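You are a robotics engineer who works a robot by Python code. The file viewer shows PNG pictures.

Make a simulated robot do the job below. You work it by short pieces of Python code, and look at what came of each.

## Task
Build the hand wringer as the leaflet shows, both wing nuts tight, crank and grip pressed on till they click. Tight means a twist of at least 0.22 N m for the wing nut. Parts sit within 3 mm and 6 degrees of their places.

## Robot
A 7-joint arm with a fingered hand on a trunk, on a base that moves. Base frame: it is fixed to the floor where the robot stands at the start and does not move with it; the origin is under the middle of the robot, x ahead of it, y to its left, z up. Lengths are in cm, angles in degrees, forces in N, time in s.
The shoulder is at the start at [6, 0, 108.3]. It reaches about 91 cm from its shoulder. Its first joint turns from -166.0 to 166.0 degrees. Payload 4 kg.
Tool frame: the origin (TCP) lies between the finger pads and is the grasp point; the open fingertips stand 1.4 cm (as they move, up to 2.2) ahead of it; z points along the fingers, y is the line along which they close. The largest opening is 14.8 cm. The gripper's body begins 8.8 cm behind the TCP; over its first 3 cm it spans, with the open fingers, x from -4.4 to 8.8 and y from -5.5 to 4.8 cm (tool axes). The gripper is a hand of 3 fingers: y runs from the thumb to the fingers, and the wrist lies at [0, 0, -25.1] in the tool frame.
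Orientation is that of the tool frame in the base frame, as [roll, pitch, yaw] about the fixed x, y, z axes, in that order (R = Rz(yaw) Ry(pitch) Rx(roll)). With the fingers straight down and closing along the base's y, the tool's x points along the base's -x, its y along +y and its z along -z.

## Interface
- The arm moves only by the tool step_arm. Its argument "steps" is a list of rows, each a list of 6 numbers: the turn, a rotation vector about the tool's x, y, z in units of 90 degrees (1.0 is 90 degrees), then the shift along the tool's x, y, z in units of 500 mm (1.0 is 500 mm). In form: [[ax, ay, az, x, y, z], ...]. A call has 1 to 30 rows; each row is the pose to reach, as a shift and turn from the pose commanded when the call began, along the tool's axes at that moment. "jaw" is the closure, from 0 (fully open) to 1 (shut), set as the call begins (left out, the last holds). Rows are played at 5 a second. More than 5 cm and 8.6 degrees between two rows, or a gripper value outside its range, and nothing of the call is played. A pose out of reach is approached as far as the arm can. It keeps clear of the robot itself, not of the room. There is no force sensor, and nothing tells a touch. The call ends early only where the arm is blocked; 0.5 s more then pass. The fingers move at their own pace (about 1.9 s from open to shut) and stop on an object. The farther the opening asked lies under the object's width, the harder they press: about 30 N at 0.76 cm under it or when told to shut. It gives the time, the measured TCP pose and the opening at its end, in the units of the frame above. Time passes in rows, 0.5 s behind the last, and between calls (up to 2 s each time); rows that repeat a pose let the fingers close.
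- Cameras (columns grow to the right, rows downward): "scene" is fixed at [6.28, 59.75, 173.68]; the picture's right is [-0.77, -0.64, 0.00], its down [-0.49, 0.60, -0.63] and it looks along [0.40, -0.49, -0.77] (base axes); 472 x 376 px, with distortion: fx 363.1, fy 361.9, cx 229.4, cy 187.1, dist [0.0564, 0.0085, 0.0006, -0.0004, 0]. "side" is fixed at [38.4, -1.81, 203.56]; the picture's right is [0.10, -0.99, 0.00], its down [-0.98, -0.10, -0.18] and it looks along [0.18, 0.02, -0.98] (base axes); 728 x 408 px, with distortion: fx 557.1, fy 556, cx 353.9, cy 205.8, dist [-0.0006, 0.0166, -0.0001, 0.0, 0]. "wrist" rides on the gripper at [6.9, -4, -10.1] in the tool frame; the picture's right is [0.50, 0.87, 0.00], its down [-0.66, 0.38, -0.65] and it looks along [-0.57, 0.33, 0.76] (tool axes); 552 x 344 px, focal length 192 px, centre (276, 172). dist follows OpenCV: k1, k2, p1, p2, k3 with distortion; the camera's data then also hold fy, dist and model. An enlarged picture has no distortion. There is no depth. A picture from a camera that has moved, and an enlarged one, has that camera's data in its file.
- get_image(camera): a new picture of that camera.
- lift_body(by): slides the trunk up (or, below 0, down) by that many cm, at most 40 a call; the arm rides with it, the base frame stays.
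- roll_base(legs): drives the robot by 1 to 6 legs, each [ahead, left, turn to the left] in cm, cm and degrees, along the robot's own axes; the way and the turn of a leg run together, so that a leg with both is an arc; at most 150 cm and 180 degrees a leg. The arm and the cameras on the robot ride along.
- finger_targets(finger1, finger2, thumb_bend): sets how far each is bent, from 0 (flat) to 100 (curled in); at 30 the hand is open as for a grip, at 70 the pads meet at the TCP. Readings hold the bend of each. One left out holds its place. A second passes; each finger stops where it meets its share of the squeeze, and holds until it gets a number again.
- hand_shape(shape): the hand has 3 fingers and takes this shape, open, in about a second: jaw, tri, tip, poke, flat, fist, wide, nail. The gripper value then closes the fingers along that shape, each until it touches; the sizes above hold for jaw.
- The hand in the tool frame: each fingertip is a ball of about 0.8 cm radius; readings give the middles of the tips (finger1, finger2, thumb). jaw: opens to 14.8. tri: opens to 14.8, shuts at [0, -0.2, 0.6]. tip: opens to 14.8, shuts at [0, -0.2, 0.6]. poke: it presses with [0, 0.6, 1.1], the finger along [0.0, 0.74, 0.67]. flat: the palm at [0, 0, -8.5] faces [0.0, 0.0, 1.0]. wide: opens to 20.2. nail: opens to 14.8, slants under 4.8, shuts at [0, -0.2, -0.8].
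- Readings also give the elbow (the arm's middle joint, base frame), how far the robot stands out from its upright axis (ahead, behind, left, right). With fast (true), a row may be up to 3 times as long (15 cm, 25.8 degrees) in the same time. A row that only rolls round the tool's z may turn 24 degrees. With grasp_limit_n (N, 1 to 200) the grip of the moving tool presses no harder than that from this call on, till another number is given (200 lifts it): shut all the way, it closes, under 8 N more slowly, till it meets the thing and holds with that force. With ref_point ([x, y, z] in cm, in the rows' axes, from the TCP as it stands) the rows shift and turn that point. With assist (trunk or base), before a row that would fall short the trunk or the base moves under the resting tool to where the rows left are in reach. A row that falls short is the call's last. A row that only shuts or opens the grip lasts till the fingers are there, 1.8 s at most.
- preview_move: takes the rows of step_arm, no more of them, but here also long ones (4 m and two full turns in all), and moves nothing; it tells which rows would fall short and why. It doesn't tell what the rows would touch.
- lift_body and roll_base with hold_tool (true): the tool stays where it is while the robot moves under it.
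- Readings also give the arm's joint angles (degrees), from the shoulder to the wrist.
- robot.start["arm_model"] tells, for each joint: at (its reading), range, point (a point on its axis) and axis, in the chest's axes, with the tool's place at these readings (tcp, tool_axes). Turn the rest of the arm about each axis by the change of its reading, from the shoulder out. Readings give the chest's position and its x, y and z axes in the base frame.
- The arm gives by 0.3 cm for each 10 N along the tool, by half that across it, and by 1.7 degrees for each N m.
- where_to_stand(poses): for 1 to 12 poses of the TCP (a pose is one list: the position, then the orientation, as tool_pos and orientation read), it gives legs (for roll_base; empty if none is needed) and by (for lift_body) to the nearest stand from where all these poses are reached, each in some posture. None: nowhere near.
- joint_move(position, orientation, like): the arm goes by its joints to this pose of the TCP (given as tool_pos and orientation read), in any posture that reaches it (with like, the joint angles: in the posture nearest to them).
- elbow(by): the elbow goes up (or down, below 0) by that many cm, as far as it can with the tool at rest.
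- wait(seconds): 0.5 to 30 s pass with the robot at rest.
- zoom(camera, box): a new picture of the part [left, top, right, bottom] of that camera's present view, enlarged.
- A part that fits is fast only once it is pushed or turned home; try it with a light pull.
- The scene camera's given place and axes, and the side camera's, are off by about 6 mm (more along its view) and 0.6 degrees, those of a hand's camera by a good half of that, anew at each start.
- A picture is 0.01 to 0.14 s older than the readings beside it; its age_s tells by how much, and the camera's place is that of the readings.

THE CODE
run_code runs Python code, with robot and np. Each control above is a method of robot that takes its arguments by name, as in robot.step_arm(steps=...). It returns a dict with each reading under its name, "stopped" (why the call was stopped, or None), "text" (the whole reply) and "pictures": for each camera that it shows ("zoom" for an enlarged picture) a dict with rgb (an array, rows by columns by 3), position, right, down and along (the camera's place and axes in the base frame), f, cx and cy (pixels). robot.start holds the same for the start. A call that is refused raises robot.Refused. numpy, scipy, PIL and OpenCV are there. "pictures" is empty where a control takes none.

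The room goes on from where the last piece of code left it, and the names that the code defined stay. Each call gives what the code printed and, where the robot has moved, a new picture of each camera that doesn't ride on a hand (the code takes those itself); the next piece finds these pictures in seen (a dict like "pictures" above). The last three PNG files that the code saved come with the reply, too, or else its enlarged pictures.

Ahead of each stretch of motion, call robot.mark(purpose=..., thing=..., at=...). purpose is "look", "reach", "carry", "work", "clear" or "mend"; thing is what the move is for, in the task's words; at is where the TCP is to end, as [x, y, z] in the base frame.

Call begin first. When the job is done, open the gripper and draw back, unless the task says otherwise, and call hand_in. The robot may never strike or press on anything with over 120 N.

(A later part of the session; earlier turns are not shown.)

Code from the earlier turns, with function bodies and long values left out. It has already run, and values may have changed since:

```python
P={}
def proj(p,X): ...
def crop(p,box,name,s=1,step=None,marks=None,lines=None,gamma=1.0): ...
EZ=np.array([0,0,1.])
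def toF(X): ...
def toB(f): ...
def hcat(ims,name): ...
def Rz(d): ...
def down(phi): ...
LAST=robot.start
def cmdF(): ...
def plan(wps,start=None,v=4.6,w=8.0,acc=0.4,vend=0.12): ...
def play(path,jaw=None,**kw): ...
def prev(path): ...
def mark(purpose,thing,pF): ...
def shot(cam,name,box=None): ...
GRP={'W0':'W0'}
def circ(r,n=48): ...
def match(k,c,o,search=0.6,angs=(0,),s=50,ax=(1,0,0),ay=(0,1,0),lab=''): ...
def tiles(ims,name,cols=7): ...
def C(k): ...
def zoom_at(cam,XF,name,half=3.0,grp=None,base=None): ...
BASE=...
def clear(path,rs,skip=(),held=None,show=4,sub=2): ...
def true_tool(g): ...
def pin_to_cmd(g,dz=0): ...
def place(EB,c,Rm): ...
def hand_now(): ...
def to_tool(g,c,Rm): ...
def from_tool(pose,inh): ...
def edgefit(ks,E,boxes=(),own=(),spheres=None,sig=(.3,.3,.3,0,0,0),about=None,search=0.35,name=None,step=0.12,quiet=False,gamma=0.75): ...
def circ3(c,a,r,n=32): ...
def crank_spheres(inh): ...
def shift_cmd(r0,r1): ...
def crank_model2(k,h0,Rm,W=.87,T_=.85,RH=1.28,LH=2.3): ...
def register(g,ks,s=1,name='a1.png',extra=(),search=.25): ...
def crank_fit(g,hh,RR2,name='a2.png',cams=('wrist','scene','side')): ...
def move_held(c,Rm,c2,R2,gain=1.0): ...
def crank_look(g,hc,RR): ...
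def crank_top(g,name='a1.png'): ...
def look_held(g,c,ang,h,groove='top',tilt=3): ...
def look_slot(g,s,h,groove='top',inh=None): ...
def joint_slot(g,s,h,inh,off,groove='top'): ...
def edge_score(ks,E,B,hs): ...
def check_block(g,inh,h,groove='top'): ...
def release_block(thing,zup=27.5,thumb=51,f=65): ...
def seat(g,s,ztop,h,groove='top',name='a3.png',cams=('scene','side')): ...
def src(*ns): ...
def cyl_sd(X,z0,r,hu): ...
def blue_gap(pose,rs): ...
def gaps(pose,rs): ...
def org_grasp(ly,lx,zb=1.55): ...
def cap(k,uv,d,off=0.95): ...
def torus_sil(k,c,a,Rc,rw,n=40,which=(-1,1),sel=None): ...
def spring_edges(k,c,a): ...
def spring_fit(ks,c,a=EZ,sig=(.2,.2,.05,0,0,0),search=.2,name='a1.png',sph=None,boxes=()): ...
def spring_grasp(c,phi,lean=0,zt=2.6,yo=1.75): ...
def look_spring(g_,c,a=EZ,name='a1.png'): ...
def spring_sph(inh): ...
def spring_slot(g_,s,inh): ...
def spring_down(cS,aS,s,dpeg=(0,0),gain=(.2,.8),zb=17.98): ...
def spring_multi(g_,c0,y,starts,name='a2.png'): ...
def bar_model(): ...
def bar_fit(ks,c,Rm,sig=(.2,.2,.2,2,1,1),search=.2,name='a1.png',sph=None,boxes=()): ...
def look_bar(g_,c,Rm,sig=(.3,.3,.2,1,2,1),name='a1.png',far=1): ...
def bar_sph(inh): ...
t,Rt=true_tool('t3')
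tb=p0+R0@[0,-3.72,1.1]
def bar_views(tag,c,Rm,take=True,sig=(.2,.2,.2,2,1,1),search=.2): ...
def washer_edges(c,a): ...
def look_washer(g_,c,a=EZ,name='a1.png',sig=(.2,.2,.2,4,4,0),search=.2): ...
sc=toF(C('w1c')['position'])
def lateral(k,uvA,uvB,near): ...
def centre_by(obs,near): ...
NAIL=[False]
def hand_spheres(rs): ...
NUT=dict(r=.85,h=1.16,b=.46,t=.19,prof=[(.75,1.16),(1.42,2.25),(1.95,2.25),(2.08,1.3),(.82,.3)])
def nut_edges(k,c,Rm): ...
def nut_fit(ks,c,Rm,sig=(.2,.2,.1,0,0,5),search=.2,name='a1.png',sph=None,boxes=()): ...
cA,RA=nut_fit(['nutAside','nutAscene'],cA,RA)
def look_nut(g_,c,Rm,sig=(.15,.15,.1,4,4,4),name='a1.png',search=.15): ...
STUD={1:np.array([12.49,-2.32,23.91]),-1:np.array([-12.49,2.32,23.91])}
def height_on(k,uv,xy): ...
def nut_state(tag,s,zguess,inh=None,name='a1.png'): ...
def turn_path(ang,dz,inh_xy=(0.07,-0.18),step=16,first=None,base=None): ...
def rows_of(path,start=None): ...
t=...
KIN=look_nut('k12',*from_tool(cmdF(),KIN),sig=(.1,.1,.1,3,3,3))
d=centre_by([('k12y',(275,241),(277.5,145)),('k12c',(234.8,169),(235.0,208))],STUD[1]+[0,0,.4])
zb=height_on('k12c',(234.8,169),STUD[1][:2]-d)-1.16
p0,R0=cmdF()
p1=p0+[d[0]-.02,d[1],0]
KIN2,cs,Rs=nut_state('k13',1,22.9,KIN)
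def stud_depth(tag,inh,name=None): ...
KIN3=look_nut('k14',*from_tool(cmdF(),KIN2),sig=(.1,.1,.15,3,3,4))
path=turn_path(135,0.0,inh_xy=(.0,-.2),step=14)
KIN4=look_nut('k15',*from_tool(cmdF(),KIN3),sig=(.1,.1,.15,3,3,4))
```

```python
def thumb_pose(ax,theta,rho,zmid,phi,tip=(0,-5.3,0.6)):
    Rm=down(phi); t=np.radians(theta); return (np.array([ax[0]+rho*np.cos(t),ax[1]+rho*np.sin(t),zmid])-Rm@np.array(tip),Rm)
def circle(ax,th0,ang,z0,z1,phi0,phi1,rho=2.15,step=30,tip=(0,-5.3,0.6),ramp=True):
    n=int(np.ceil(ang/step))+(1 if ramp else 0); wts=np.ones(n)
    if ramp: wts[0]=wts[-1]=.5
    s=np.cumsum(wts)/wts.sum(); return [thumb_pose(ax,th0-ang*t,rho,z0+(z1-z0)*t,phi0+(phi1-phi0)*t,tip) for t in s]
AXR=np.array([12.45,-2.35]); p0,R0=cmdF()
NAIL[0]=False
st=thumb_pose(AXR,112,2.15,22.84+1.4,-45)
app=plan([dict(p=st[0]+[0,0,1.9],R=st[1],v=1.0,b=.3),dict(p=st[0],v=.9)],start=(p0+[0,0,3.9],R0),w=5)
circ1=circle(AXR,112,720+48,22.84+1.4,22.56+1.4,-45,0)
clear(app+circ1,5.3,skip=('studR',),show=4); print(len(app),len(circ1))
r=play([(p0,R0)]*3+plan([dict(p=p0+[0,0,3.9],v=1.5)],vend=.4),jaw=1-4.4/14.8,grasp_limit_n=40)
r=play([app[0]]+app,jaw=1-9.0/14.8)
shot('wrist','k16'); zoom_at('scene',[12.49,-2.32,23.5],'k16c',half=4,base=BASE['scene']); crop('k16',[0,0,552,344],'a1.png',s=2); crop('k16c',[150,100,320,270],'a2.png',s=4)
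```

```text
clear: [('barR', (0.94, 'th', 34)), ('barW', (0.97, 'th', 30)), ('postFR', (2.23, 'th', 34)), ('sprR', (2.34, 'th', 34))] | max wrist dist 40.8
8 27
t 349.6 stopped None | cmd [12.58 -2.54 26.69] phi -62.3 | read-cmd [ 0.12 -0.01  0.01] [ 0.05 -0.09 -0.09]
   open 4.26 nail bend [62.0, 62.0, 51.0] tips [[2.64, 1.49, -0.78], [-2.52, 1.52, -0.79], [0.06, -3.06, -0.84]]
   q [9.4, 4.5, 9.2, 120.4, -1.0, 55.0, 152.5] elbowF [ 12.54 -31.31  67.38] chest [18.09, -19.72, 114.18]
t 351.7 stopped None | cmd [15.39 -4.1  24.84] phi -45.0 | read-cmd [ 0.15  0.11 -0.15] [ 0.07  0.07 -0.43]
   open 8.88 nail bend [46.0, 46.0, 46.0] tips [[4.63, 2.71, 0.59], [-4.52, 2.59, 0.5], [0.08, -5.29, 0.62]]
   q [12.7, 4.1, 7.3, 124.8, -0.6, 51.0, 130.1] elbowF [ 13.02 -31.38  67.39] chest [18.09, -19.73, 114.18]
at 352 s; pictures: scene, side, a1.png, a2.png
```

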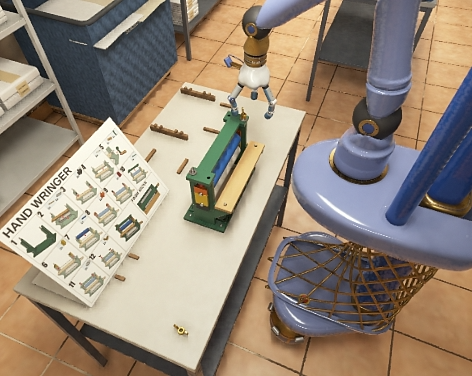

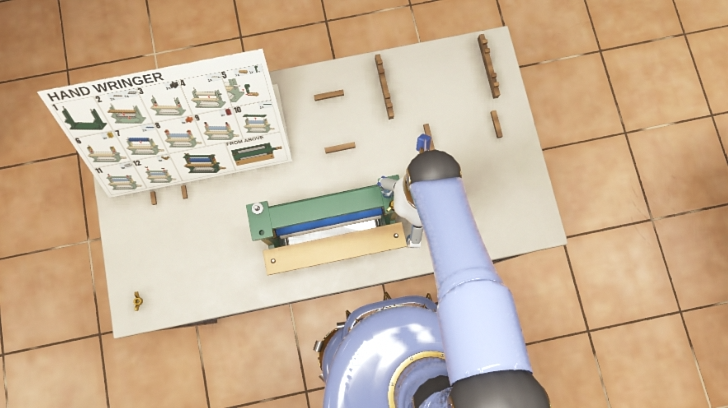

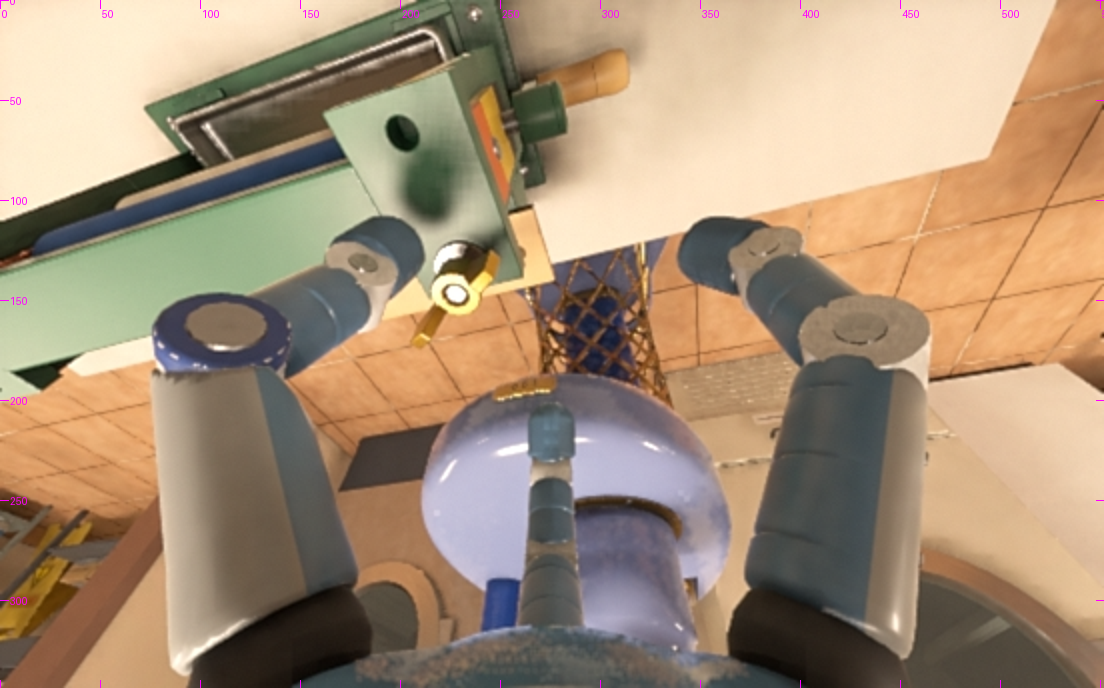

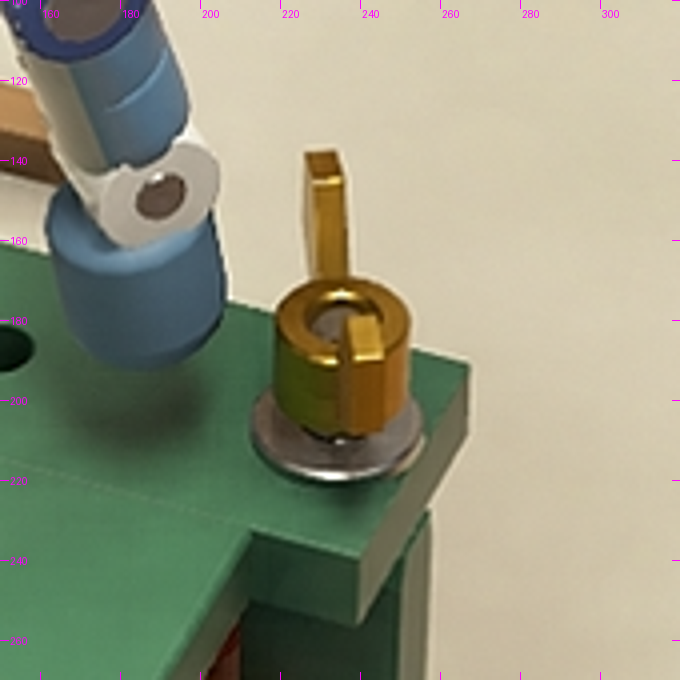

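```python
def nut_on_stud(tag,s,zb,wings,cams=('scene','wrist'),name='a1.png'):
    shot('wrist',tag); GRP[tag]=tag; pin_to_cmd(tag); c=np.array([*STUD[s][:2],zb]); hs=hand_now()
    zoom_at('scene',c+[0,0,.6],tag+'c',half=3,base=BASE['scene']); zoom_at('wrist',c+[0,0,.8],tag+'z',half=2.6,grp=tag,base=P[tag])
    cs,Rs=nut_fit([tag+'c'],c,Rz(wings),sig=(.015,.015,.2,0,0,6),sph=hs,name=None,search=.15)
    cw,Rw=nut_fit([tag+'z'],c,Rs,sig=(.2,.2,.1,1,1,4),sph=hs,name=None,search=.2)
    ims=[]
    for k,cc,RR in((tag+'c',cs,Rs),(tag+'z',cw,Rw)):
        p=C(k); uv=proj(p,toB(cc+[0,0,.8])); hw=2.7*p['f']/((toB(cc)-p['position'])@p['along']); ims.append(crop(p,[uv[0]-hw,uv[1]-hw,uv[0]+hw,uv[1]+hw],None,s=320/hw,marks=None,lines=[proj(p,toB(np.array(e))) for e in nut_edges(k,cc,RR)][::2]))
    hcat(ims,name); return cs,Rs,cw,Rw
cs,Rs,cw,Rw=nut_on_stud('k17',1,22.84,28,name='a2.png'); dep=stud_depth('k17',to_tool('k17',cw,Rw))
x=edgefit(['k17c'],[e for e in circ3([12.49,-2.32,22.25],EZ,1.0,40) if (e[0]-STUD[1])@(sc-STUD[1])*1>(e[0][2]-STUD[1][2])*(sc[2]-STUD[1][2])],sig=(.06,.06,.1,0,0,0),search=.06,step=.05,name='a3.png')
prev(circ1); mark('work','right wing nut',circ1[-1][0]); r=play(circ1)
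cs,Rs,cw,Rw=nut_on_stud('k18',1,22.56,28); dep=stud_depth('k18',to_tool('k18',cw,Rw))
```

```text
nut bottom [12.5  -2.34 22.79] tilt [ 0. -0.] wings 29.6
nut bottom [12.53 -2.47 22.88] tilt [-0.1  -0.36] wings 29.6
stud top below hub top 0.088 sideways 0.029
fit [-0.   -0.01 -0.02 -0.    0.   -0.  ] sd [0.05 0.04 0.06 0.   0.   0.  ] n 54
27 rows; every row is in reach
fingertips at the last pose, as now bent (base frame): [[66.3, -14.4, 104.2], [57.6, -17.0, 104.3], [59.5, -8.1, 104.2]]
t 357.5 stopped None | cmd [18.69 -0.42 24.56] phi 0.0 | read-cmd [ 0.19 -0.11  0.1 ] [ 0.1  -0.2  -0.13]
   open 8.95 nail bend [46.0, 46.0, 46.0] tips [[4.63, 2.71, 0.59], [-4.52, 2.59, 0.5], [0.08, -5.29, 0.62]]
   q [21.6, 10.8, 12.8, 117.0, -3.2, 52.5, 82.9] elbowF [ 14.82 -28.13  66.25] chest [18.09, -19.73, 114.15]
nut bottom [12.49 -2.32 22.55] tilt [-0. -0.] wings 32.9
nut bottom [12.38 -2.32 22.56] tilt [0.01 0.01] wings 35.2
stud top below hub top 0.792 sideways 0.088
at 358 s; pictures: scene, side, a2.png, a3.png, a1.png
```

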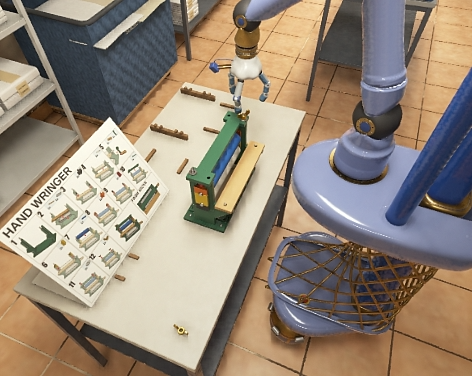

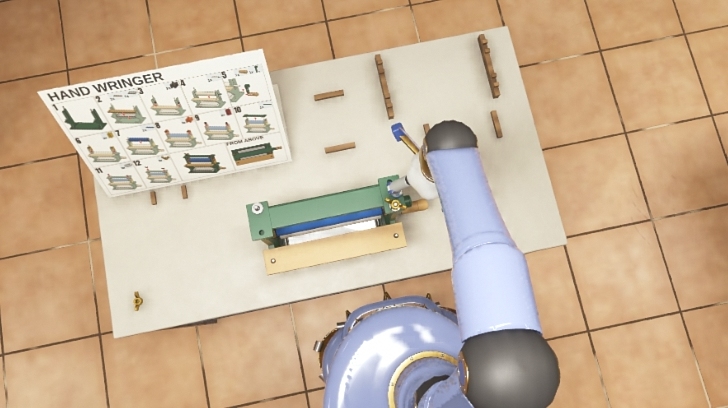

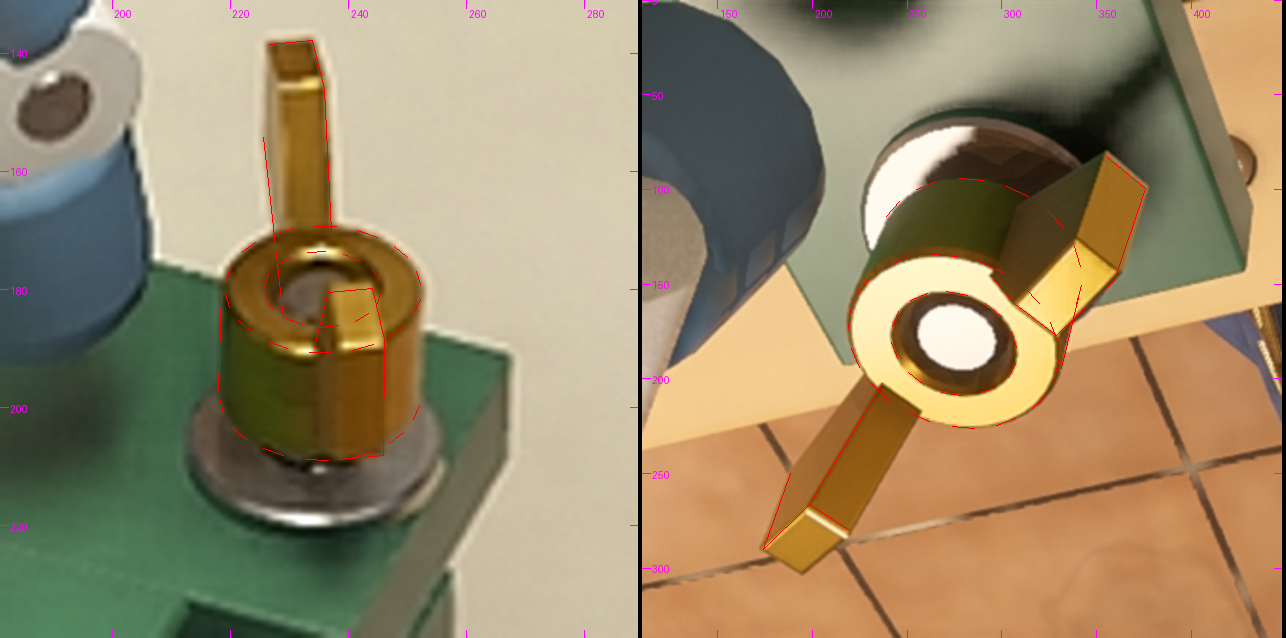

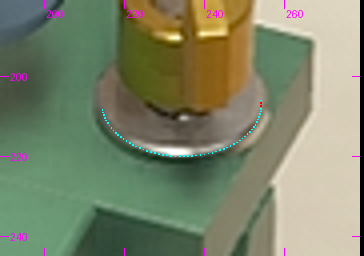

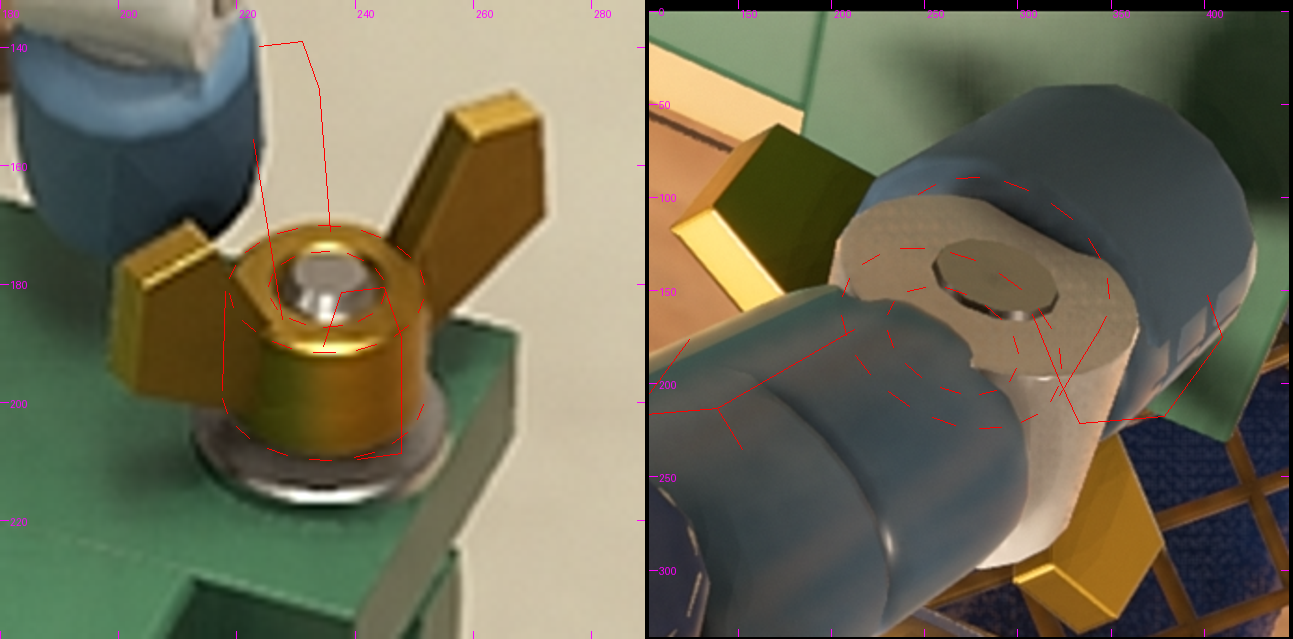

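```python
def nut_scene(tag,s,zb,guesses,name='a1.png',take=True):
    c=np.array([*STUD[s][:2],zb]); hs=hand_now()+[.12,0,0,0]
    if take: zoom_at('scene',c+[0,0,.6],tag+'c',half=3,base=BASE['scene'])
    k=tag+'c'; best=None; import io,contextlib
    sc_=[(edge_score([k],nut_edges(k,c,Rz(a)),[],hs),a) for a in guesses]; a0=max(sc_)[1]
    cs,Rs=nut_fit([k],c,Rz(a0),sig=(.015,.015,.2,0,0,5),sph=hs,name=name,search=.15); return cs,np.degrees(np.arctan2(Rs[1,0],Rs[0,0]))
cs,wa=nut_scene('k18',1,22.55,range(-90,90,4),take=False)
zoom_at('side',cs+[0,0,1],'k18s',half=3,base=BASE['side']); crop('k18s',[264,104,464,304],'a2.png',s=3.3)
```

```text
nut bottom [12.49 -2.33 22.62] tilt [0. 0.] wings -34.5
at 358 s; pictures: a1.png, a2.png
```

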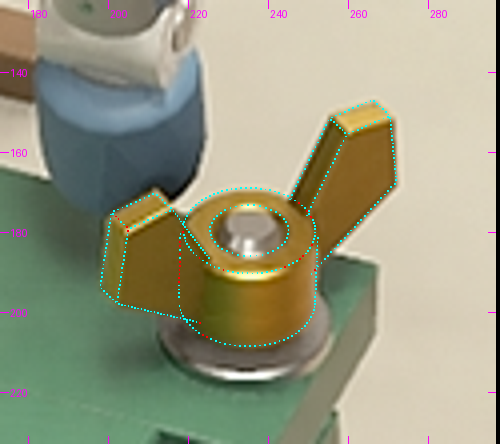

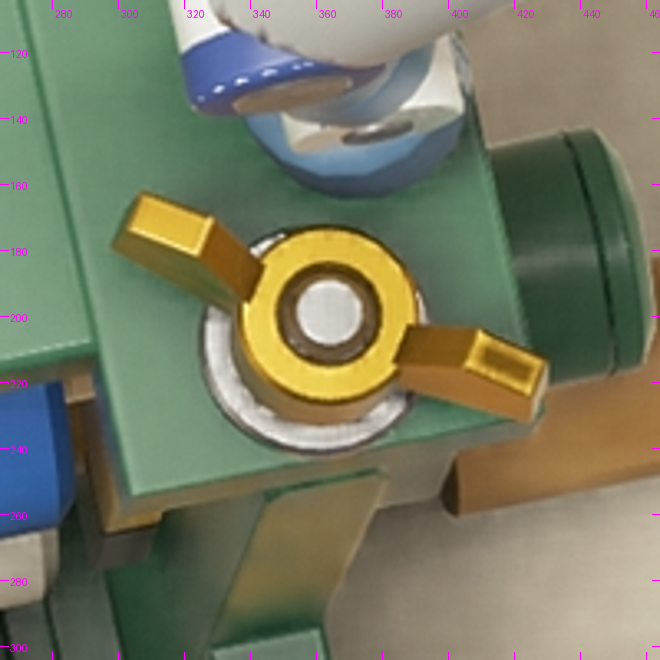

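```python
def hub_z(k,s,zb):
    c=np.array([*STUD[s][:2],zb]); o=toF(C(k)['position'])
    E=circ3(c+[0,0,1.16],EZ,.47,24)+circ3(c+[0,0,1.14],EZ,.83,32)+[e for e in circ3(c+[0,0,.02],EZ,.85,32) if ((e[0]-c)[:2]@(o-c)[:2])>0]
    x=edgefit([k],E,spheres=hand_now()+[.12,0,0,0],sig=(.015,.015,.15,0,0,0),search=.08,step=.05,quiet=True); print('hub bottom z %.3f'%(zb+x[2])); return zb+x[2]
hub_z('k17c',1,22.8); hub_z('k18c',1,22.55)
AXR=np.array([12.40,-2.33]); path=circle(AXR,64,666,23.93,23.72,0,55,rho=2.1); clear(path,5.3,skip=('studR',),show=2); r=play(path)
cs,wa=nut_scene('k19',1,22.35,range(-90,90,4)); hub_z('k19c',1,22.33)
zoom_at('side',cs+[0,0,1],'k19s',half=3,base=BASE['side']); hcat([crop('k19s',[264,104,464,304],None,s=3.3),crop('k19c',[175,130,295,250],None,s=5.5)],'a2.png')
```

```text
hub bottom z 22.788
hub bottom z 22.566
clear: [('barR', (0.7, 'th', 23)), ('barW', (0.71, 'th', 21))] | max wrist dist 44.2
t 362.8 stopped None | cmd [14.45  3.87 24.32] phi 55.0 | read-cmd [-0.05 -0.08 -0.07] [-0.36  0.01 -0.23]
   open 9.03 nail bend [46.0, 46.0, 45.0] tips [[4.63, 2.71, 0.59], [-4.52, 2.59, 0.5], [0.01, -5.4, 0.54]]
   q [22.7, 17.6, 23.1, 109.3, -8.3, 55.0, 39.2] elbowF [ 16.06 -24.18  65.15] chest [18.08, -19.71, 114.16]
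nut bottom [12.49 -2.33 22.43] tilt [ 0. -0.] wings -67.0
hub bottom z 22.405
at 363 s; pictures: scene, side, a1.png, a2.png
```

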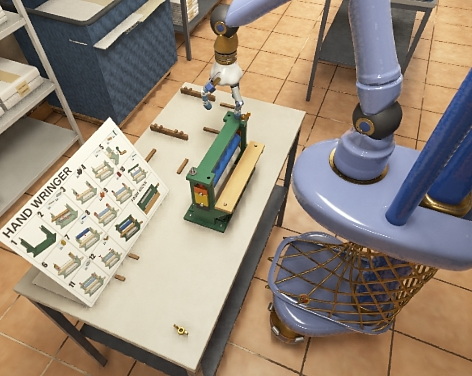

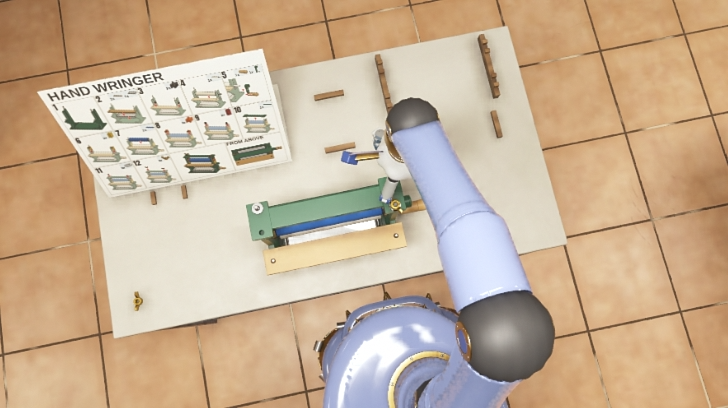

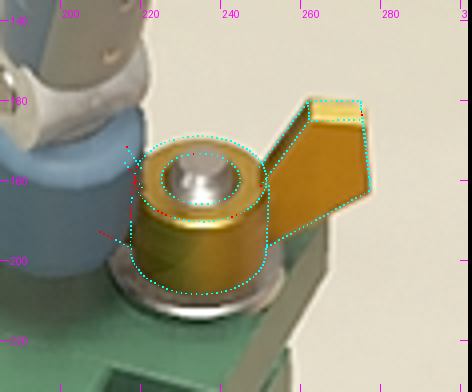

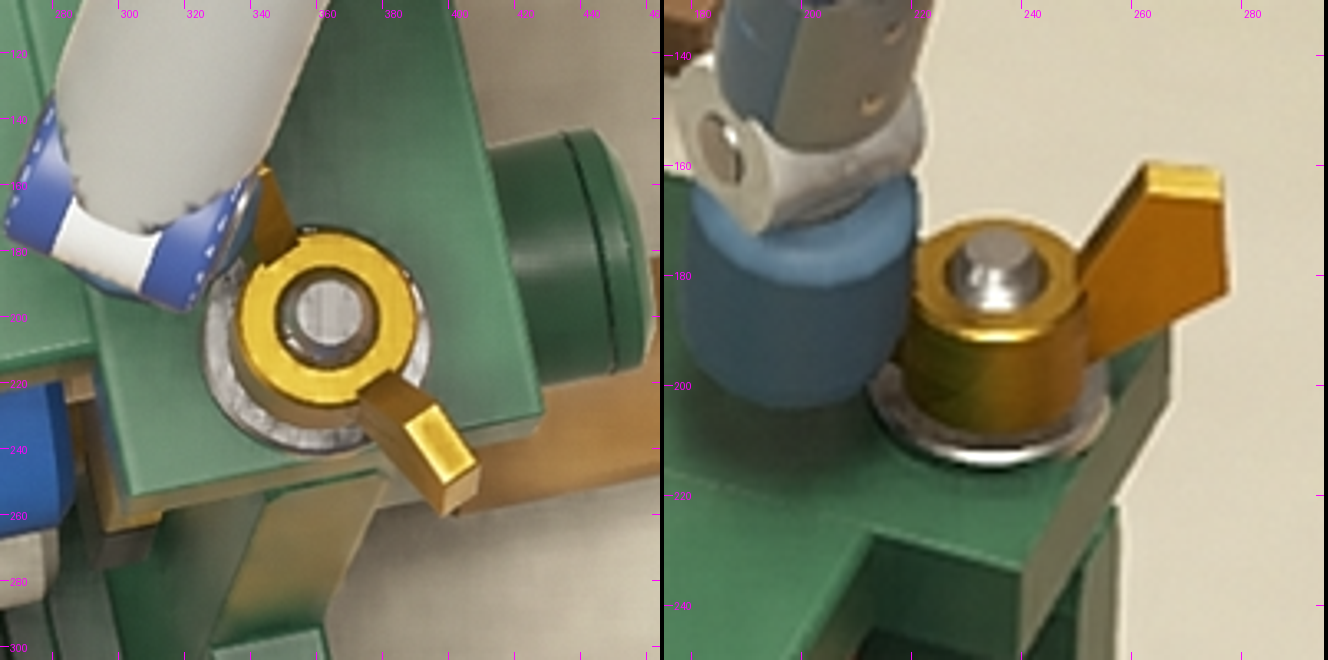

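```python
shot('wrist','k19'); GRP['k19']='k19'; pin_to_cmd('k19'); zoom_at('wrist',[12.0,-1.5,23.2],'k19z',half=3,grp='k19',base=P['k19'])
cw,Rw=nut_fit(['k19z'],[12.45,-2.3,22.4],Rz(-67),sig=(.3,.3,.1,1,1,3),sph=hand_now(),name='a2.png',search=.3)
t,Rt=true_tool('k19'); tb=t+Rt@np.array(LAST['fingertips'][2]); print('thumb',tb,'rel',tb-cw,np.degrees(np.arctan2(*(tb-cw)[1::-1])))
crop('k19z',[0,0,552,344],'a1.png',s=2,marks=[proj(C('k19z'),toB(tb))])
```

```text
Traceback (most recent call last):
  File "code205", line 3, in <module>
    cw,Rw=nut_fit(['k19z'],[12.45,-2.3,22.4],Rz(-67),sig=(.3,.3,.1,1,1,3),sph=hand_now(),name='a2.png',search=.3)
          ~~~~~~~^^^^^^^^^^^^^^^^^^^^^^^^^^^^^^^^^^^^^^^^^^^^^^^^^^^^^^^^^^^^^^^^^^^^^^^^^^^^^^^^^^^^^^^^^^^^^^^^
  File "code182", line 22, in nut_fit
    x=edgefit(ks,{k:nut_edges(k,c,Rm) for k in ks},own=[(c+Rm[:,2]*.56,np.array([.6,.6,.56]),Rm)],boxes=boxes,spheres=sph,sig=sig,about=c+Rm[:,2],search=[search,.1,.05][rep],step=.06,name=name if rep==2 else None,quiet=True)
  File "code64", line 33, in edgefit
    J=np.vstack(J);rr=np.concatenate(rr);ww=np.concatenate(ww); A=(J*ww[:,None]).T@J+np.diag(1/sig**2); x=x+np.linalg.solve(A,(J*ww[:,None]).T@rr-x/sig**2)
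ValueError: need at least one array to concatenate
at 363 s; pictures: 925_zoom.png
```

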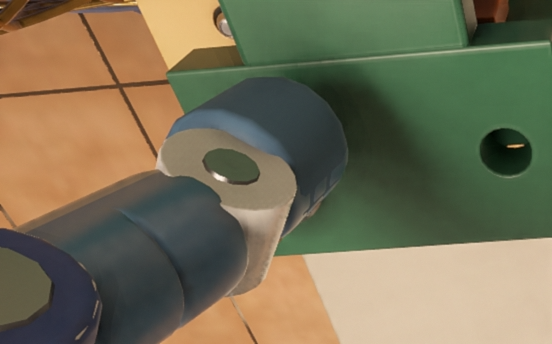

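```python
cb=np.array([-0.02,0.05,22.05]); Rb=Rz(-.14)
E,B=place(bar_model(),cb,Rb); x=edgefit(['k19z','k19'],E,own=B,spheres=hand_now(),sig=(.3,.3,.2,.3,.3,.3),about=[12.4,0,22],search=.3,name='a1.png')
t,Rt=true_tool('k19'); tb=t+Rt@np.array(LAST['fingertips'][2])-x[:3]; print('thumb',tb,'rel',tb-STUD[1],np.degrees(np.arctan2(*(tb-STUD[1])[1::-1])))
p=C('k19c'); uv=proj(p,toB(tb)); a=np.linspace(0,6.29,30); rad=.8*p['f']/((toB(tb)-p['position'])@p['along'])
crop('k19c',[165,130,295,250],'a2.png',s=6,lines=[np.c_[uv[0]+rad*np.cos(a),uv[1]+rad*np.sin(a)]]+[proj(p,toB(np.array(e))) for e in nut_edges('k19c',cs,Rz(wa))])
p=C('k19s'); uv=proj(p,toB(tb)); rad=.8*p['f']/((toB(tb)-p['position'])@p['along'])
crop('k19s',[264,104,464,304],'a3.png',s=4,lines=[np.c_[uv[0]+rad*np.cos(a),uv[1]+rad*np.sin(a)]]+[proj(p,toB(np.array(e))) for e in nut_edges('k19s',cs,Rz(wa))])
```

```text
fit [ 0.14  0.16  0.2   0.05 -0.09 -0.02] sd [0.03 0.02 0.05 0.28 0.28 0.19] n 362
thumb [11.2  -0.71 23.59] rel [-1.29  1.61 -0.32] 128.59032530427618
at 363 s; pictures: a1.png, a2.png, a3.png
```

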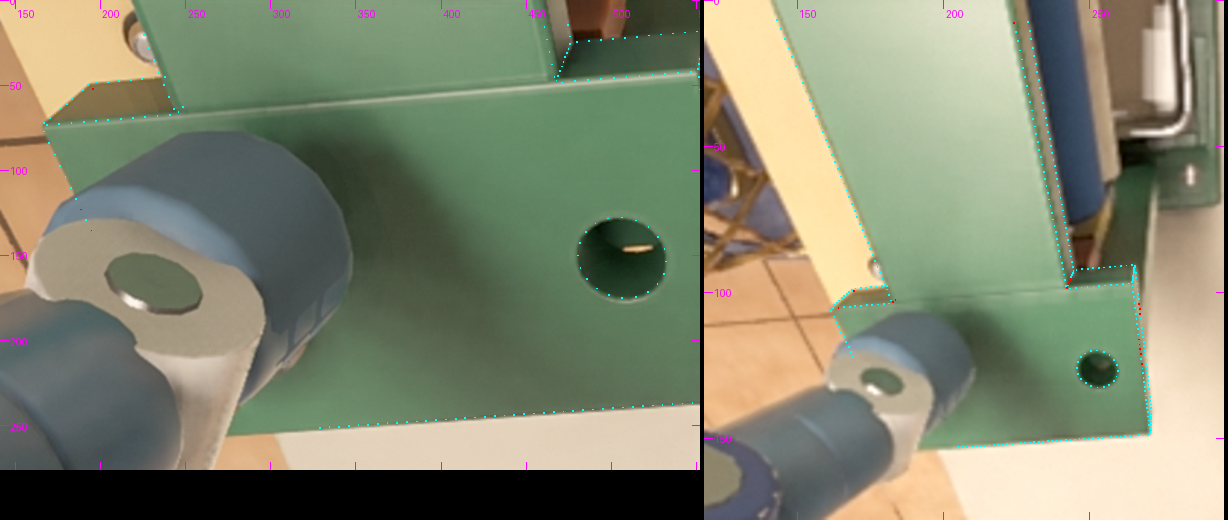

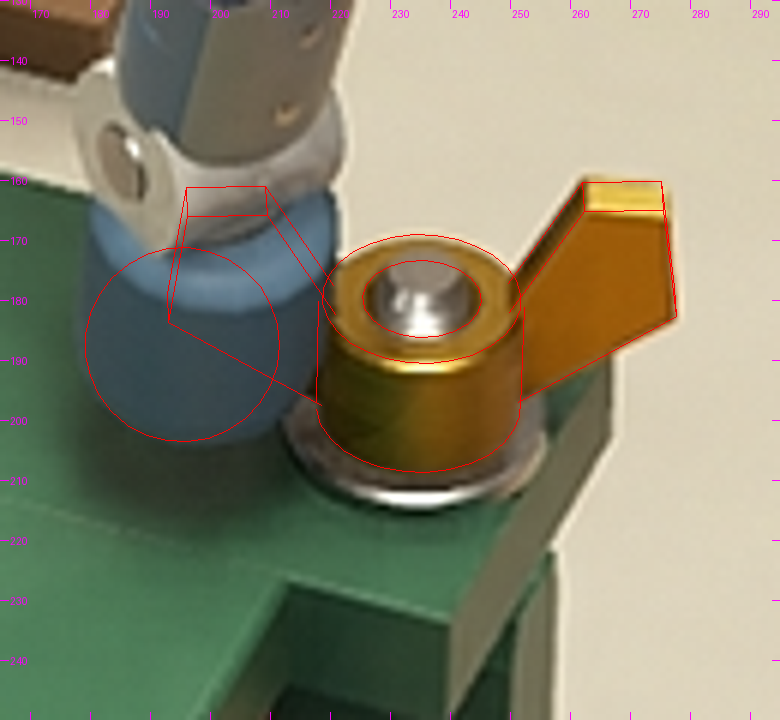

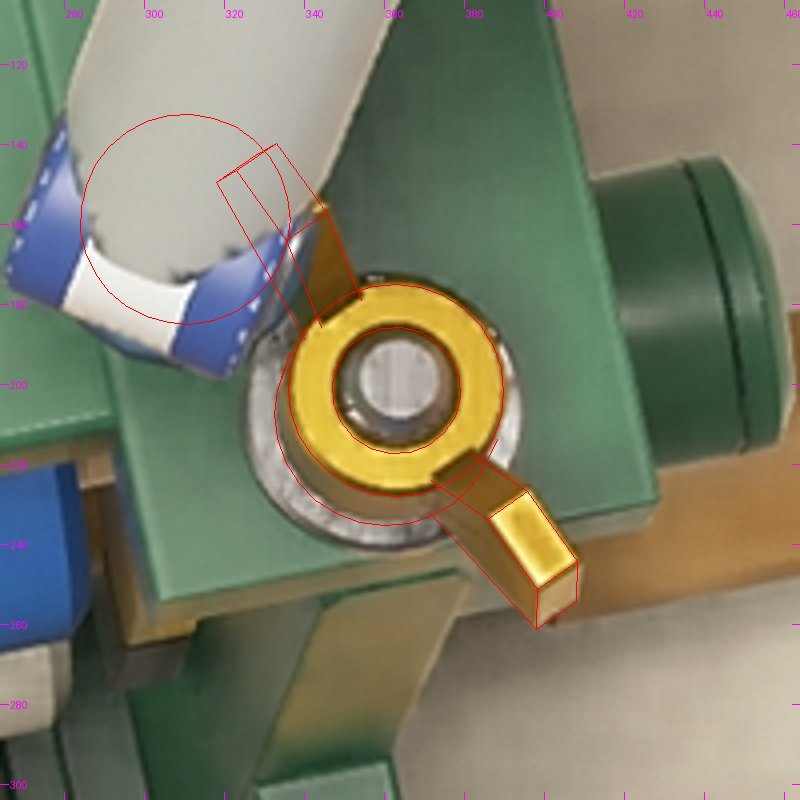

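```python
path=circle(AXR,118,30,23.72,23.78,55,88,rho=2.1,step=6); r=play(path)
cs,wa=nut_scene('k20',1,22.38,range(-90,90,4)); hub_z('k20c',1,22.38)
zoom_at('side',cs+[0,0,1],'k20s',half=3,base=BASE['side']); hcat([crop('k20s',[264,104,464,304],None,s=3.3),crop('k20c',[175,130,295,250],None,s=5.5)],'a2.png')
```

```text
t 364.6 stopped None | cmd [12.66  5.07 24.38] phi 88.0 | read-cmd [-0.18  0.    0.01] [-0.1   0.   -0.23]
   open 8.85 nail bend [46.0, 46.0, 46.0] tips [[4.63, 2.71, 0.59], [-4.52, 2.59, 0.5], [-0.01, -5.17, 0.57]]
   q [24.3, 20.0, 28.7, 106.8, -11.4, 56.0, 11.4] elbowF [ 16.51 -23.38  64.57] chest [18.05, -19.67, 114.16]
nut bottom [12.49 -2.33 22.41] tilt [ 0. -0.] wings 75.1
hub bottom z 22.397
at 365 s; pictures: scene, side, a1.png, a2.png
```

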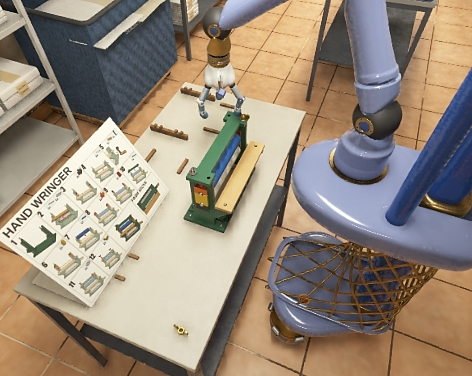

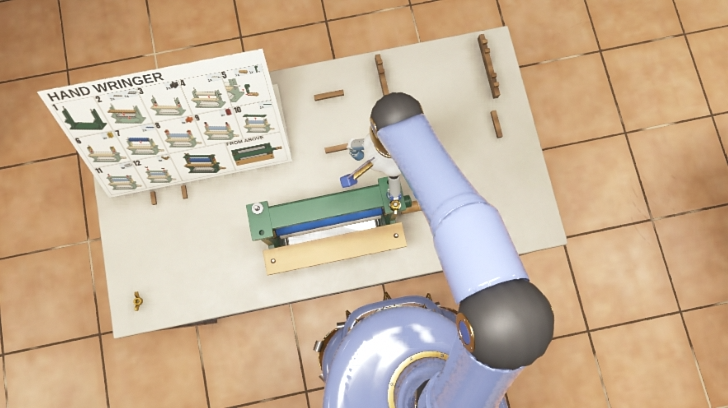

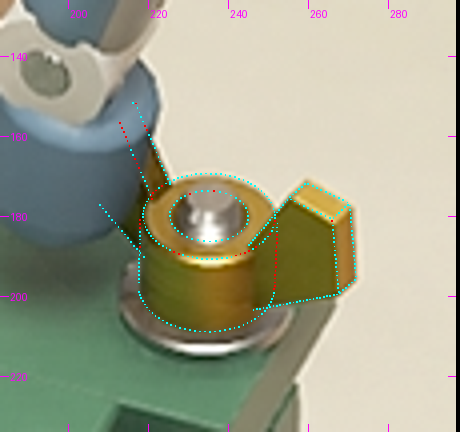

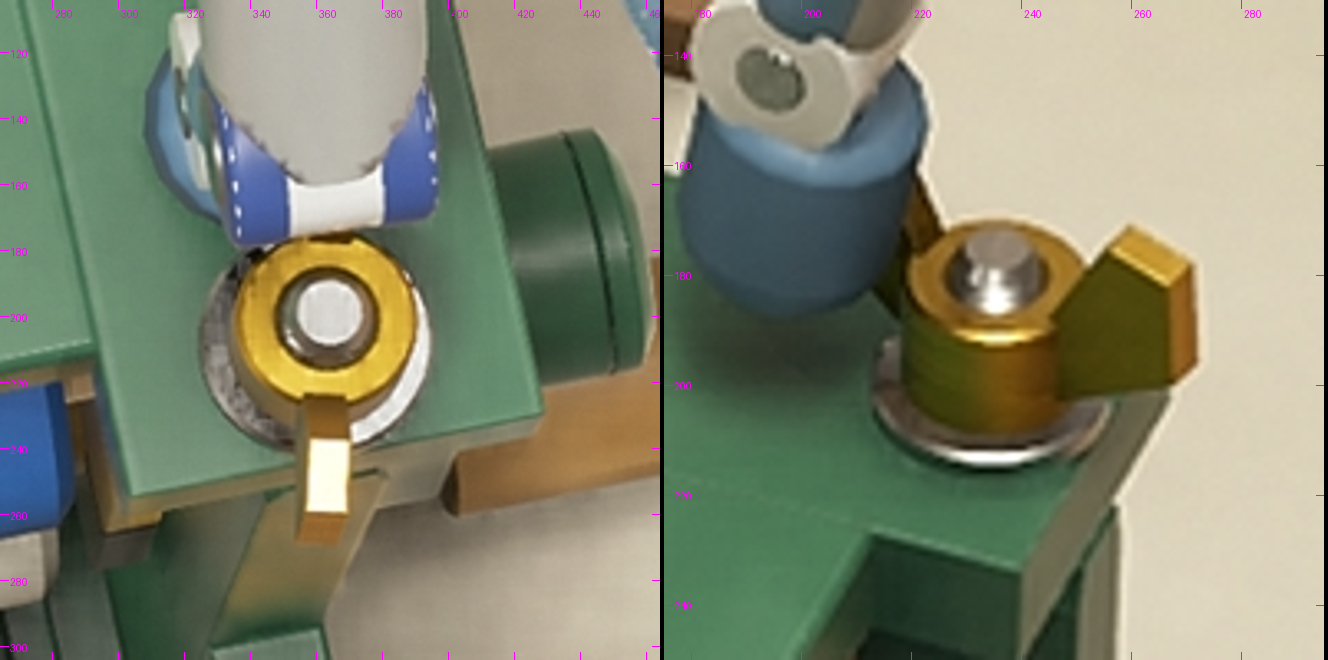

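```python
p_=circle(AXR,88,40,23.78,23.78,88,48,rho=2.1,step=6)
print(len(p_),p_[-1][0]); clear(p_,None) if False else None
mark('work','right wing nut',p_[-1][0])
r=play(p_)
cs,a=nut_scene('t12',1,22.38,range(-90,90,4)); print(cs,a); hub_z('t12c',1,22.38)
```

```text
8 [17.35  3.17 24.38]
t 366.4 stopped None | cmd [17.35  3.17 24.38] phi 48.0 | read-cmd [-0.15  0.32  0.06] [ 0.36 -0.05 -0.83]
   open 8.94 nail bend [46.0, 46.0, 46.0] tips [[4.63, 2.71, 0.59], [-4.52, 2.59, 0.5], [0.01, -5.33, 0.52]]
   q [23.6, 16.6, 19.4, 109.9, -6.6, 54.3, 41.4] elbowF [ 16.13 -25.36  65.63] chest [18.15, -19.73, 114.27]
nut bottom [12.49 -2.33 22.4 ] tilt [ 0. -0.] wings 45.9
[12.49 -2.33 22.4 ] 45.87541897896922
hub bottom z 22.370
at 367 s; pictures: scene, side, a1.png
```

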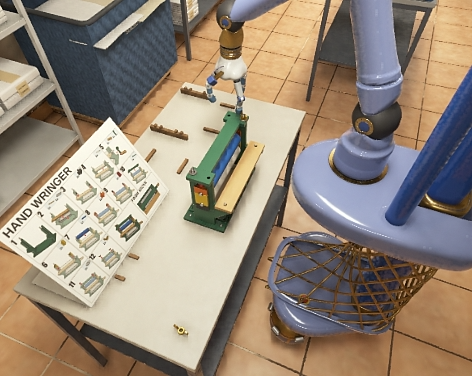

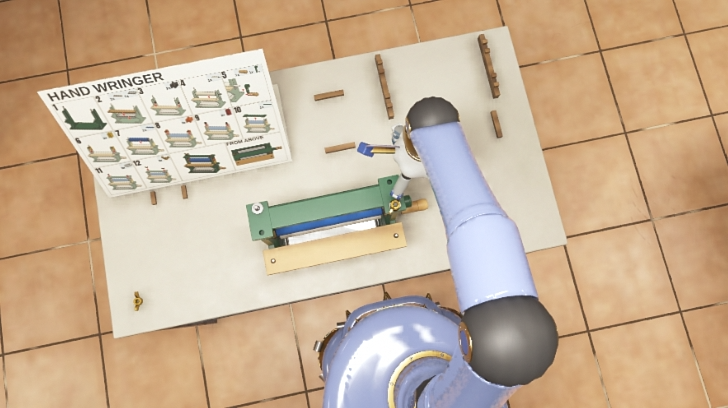

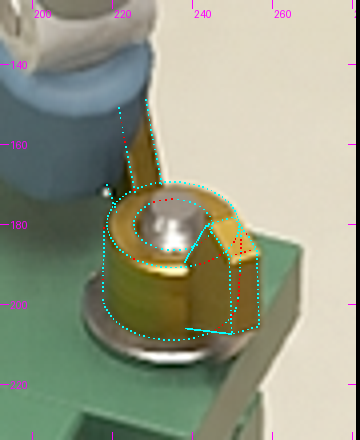

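```python
p_=circle(AXR,48,20,23.78,23.78,48,34,rho=2.1,step=5)
mark('work','right wing nut',p_[-1][0])
r=play(p_)
cs,a=nut_scene('t13',1,22.38,range(-90,90,4)); print(cs,a); hub_z('t13c',1,22.38)
```

```text
t 368.0 stopped None | cmd [18.65  1.62 24.38] phi 34.0 | read-cmd [-0.28  0.58  0.01] [ 0.39 -0.22 -1.43]
   open 8.89 nail bend [46.0, 46.0, 46.0] tips [[4.63, 2.71, 0.59], [-4.52, 2.59, 0.5], [0.01, -5.33, 0.52]]
   q [23.3, 14.4, 16.3, 112.6, -5.1, 53.2, 52.8] elbowF [ 15.94 -26.26  65.6 ] chest [18.2, -19.72, 114.27]
nut bottom [12.5  -2.34 22.39] tilt [ 0. -0.] wings 32.9
[12.5  -2.34 22.39] 32.900230468721205
hub bottom z 22.371
at 368 s; pictures: scene, side, a1.png
```

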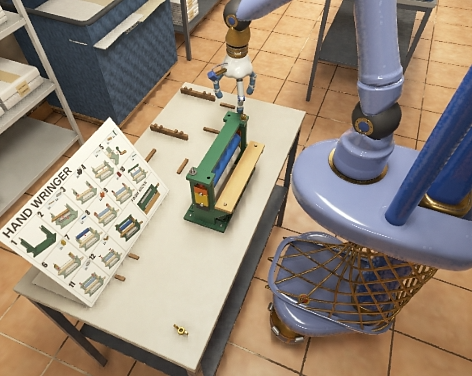

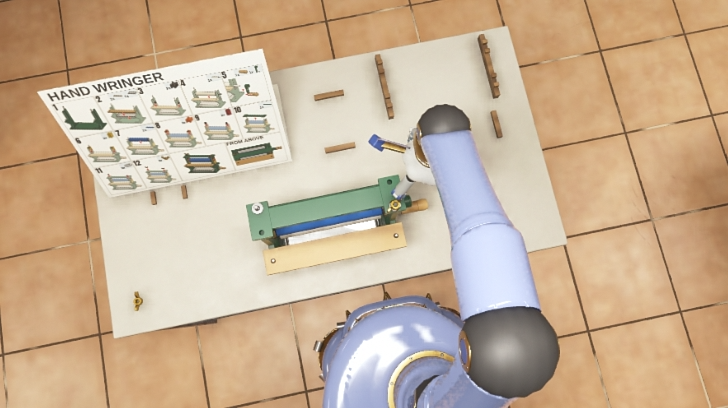

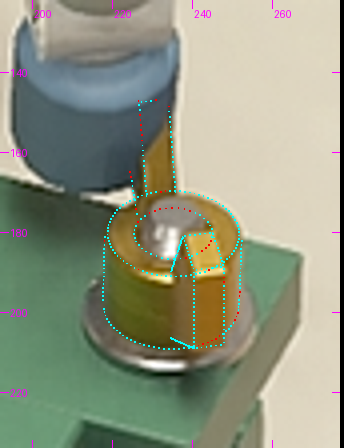

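```python
p_=[thumb_pose(AXR,28-19*t,2.1-0.2*t,23.78,34-12*t) for t in (.15,.4,.65,.88,1)]
mark('work','right wing nut',p_[-1][0])
r=play(p_)
cs,a=nut_scene('t14',1,22.38,range(-90,90,4)); print(cs,a); hub_z('t14c',1,22.38)
```

```text
t 369.4 stopped None | cmd [19.19 -0.05 24.38] phi 22.0 | read-cmd [-0.01  0.91  0.06] [ 0.65 -0.29 -1.83]
   open 8.85 nail bend [46.0, 46.0, 46.0] tips [[4.63, 2.71, 0.59], [-4.52, 2.59, 0.5], [-0.05, -5.19, 0.57]]
   q [23.0, 12.0, 14.1, 115.5, -3.8, 52.0, 62.6] elbowF [ 15.44 -27.36  66.28] chest [18.35, -19.74, 114.24]
nut bottom [12.49 -2.33 22.37] tilt [ 0. -0.] wings 22.0
[12.49 -2.33 22.37] 21.98772722585546
hub bottom z 22.371
at 369 s; pictures: scene, side, a1.png
```

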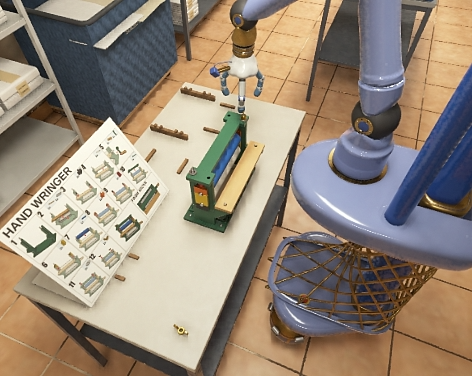

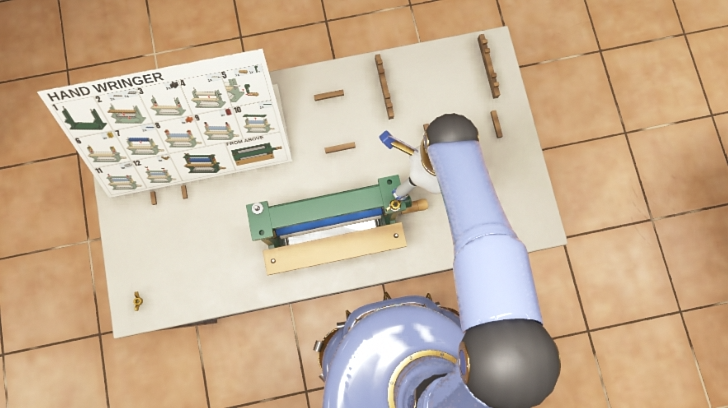

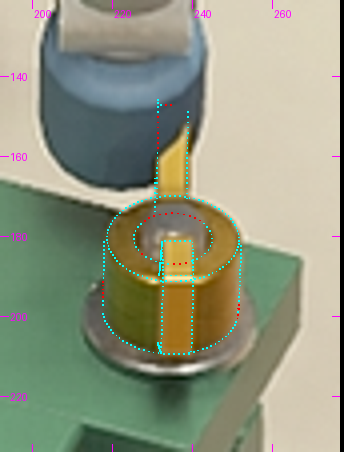

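```python
p_=[thumb_pose(AXR,9-22*t,1.9-0.12*t,23.78,22-12*t) for t in (.15,.4,.65,.88,1)]
mark('work','right wing nut',p_[-1][0])
r=play(p_)
cs,a=nut_scene('t15',1,22.37,range(-90,90,4)); print(cs,a); hub_z('t15c',1,22.38)
```

```text
t 370.9 stopped None | cmd [19.35 -1.81 24.38] phi 10.0 | read-cmd [0.24 1.1  0.05] [ 1.15 -0.23 -2.63]
   open 8.83 nail bend [46.0, 46.0, 46.0] tips [[4.63, 2.71, 0.59], [-4.52, 2.59, 0.5], [0.0, -5.06, 0.6]]
   q [22.5, 9.3, 12.2, 119.0, -2.6, 50.5, 73.4] elbowF [ 14.95 -28.97  66.94] chest [18.35, -19.73, 114.21]
nut bottom [12.49 -2.32 22.37] tilt [ 0. -0.] wings 12.7
[12.49 -2.32 22.37] 12.745297490441677
hub bottom z 22.369
at 371 s; pictures: scene, side, a1.png
```

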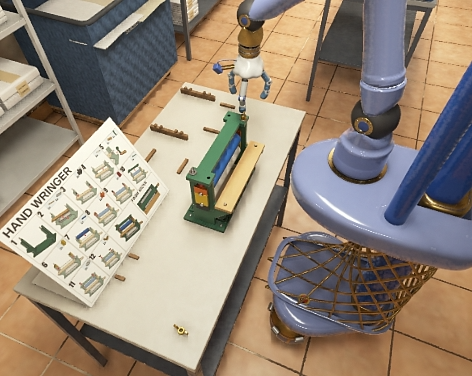

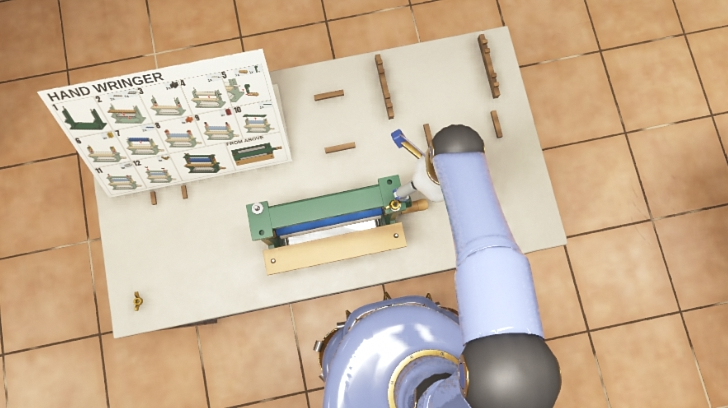

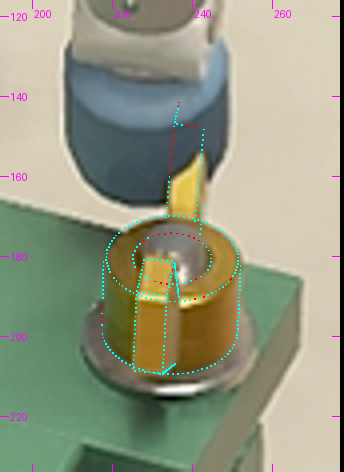

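```python
pu=[thumb_pose(AXR,th,rh,z,ph) for th,rh,z,ph in((2,1.8,23.78,10),(28,2.05,23.85,11),(44,2.55,24.2,13))]
phiA=172.9; lookA=np.array([cA[0],cA[1],3.6])
p1=plan([dict(p=pu[-1][0]+[-0.5,0.3,6.0],R=down(20),b=3),dict(p=[-18,-3,31],R=down(110),b=8),dict(p=lookA+[1,0,10],R=down(phiA-8),b=7),dict(p=lookA,R=down(phiA),v=3)],start=pu[-1])
print(len(p1)); NAIL[0]=False; clear(p1,[5.3]*3,show=5); NAIL[0]=True; clear(p1,[2.7]*3,show=5)
prev(pu+p1)
```

```text
24
clear: [('studR', (1.69, 'th', 0)), ('table', (2.18, 'f1', 23)), ('nutA', (2.43, 'f2', 23)), ('barR', (2.66, 'th', 0)), ('postFR', (3.98, 'th', 0))] | max wrist dist 63.6
clear: [('nutA', (1.76, 'f2', 23)), ('table', (3.87, 'f1', 23)), ('studR', (4.03, 'th', 0)), ('barR', (4.72, 'th', 0)), ('sprR', (6.35, 'th', 0))] | max wrist dist 63.6
27 rows; every row is in reach
fingertips at the last pose, as now bent (base frame): [[29.7, 46.3, 83.2], [38.7, 47.9, 83.3], [35.7, 39.5, 83.2]]
at 371 s; pictures: scene, side
```

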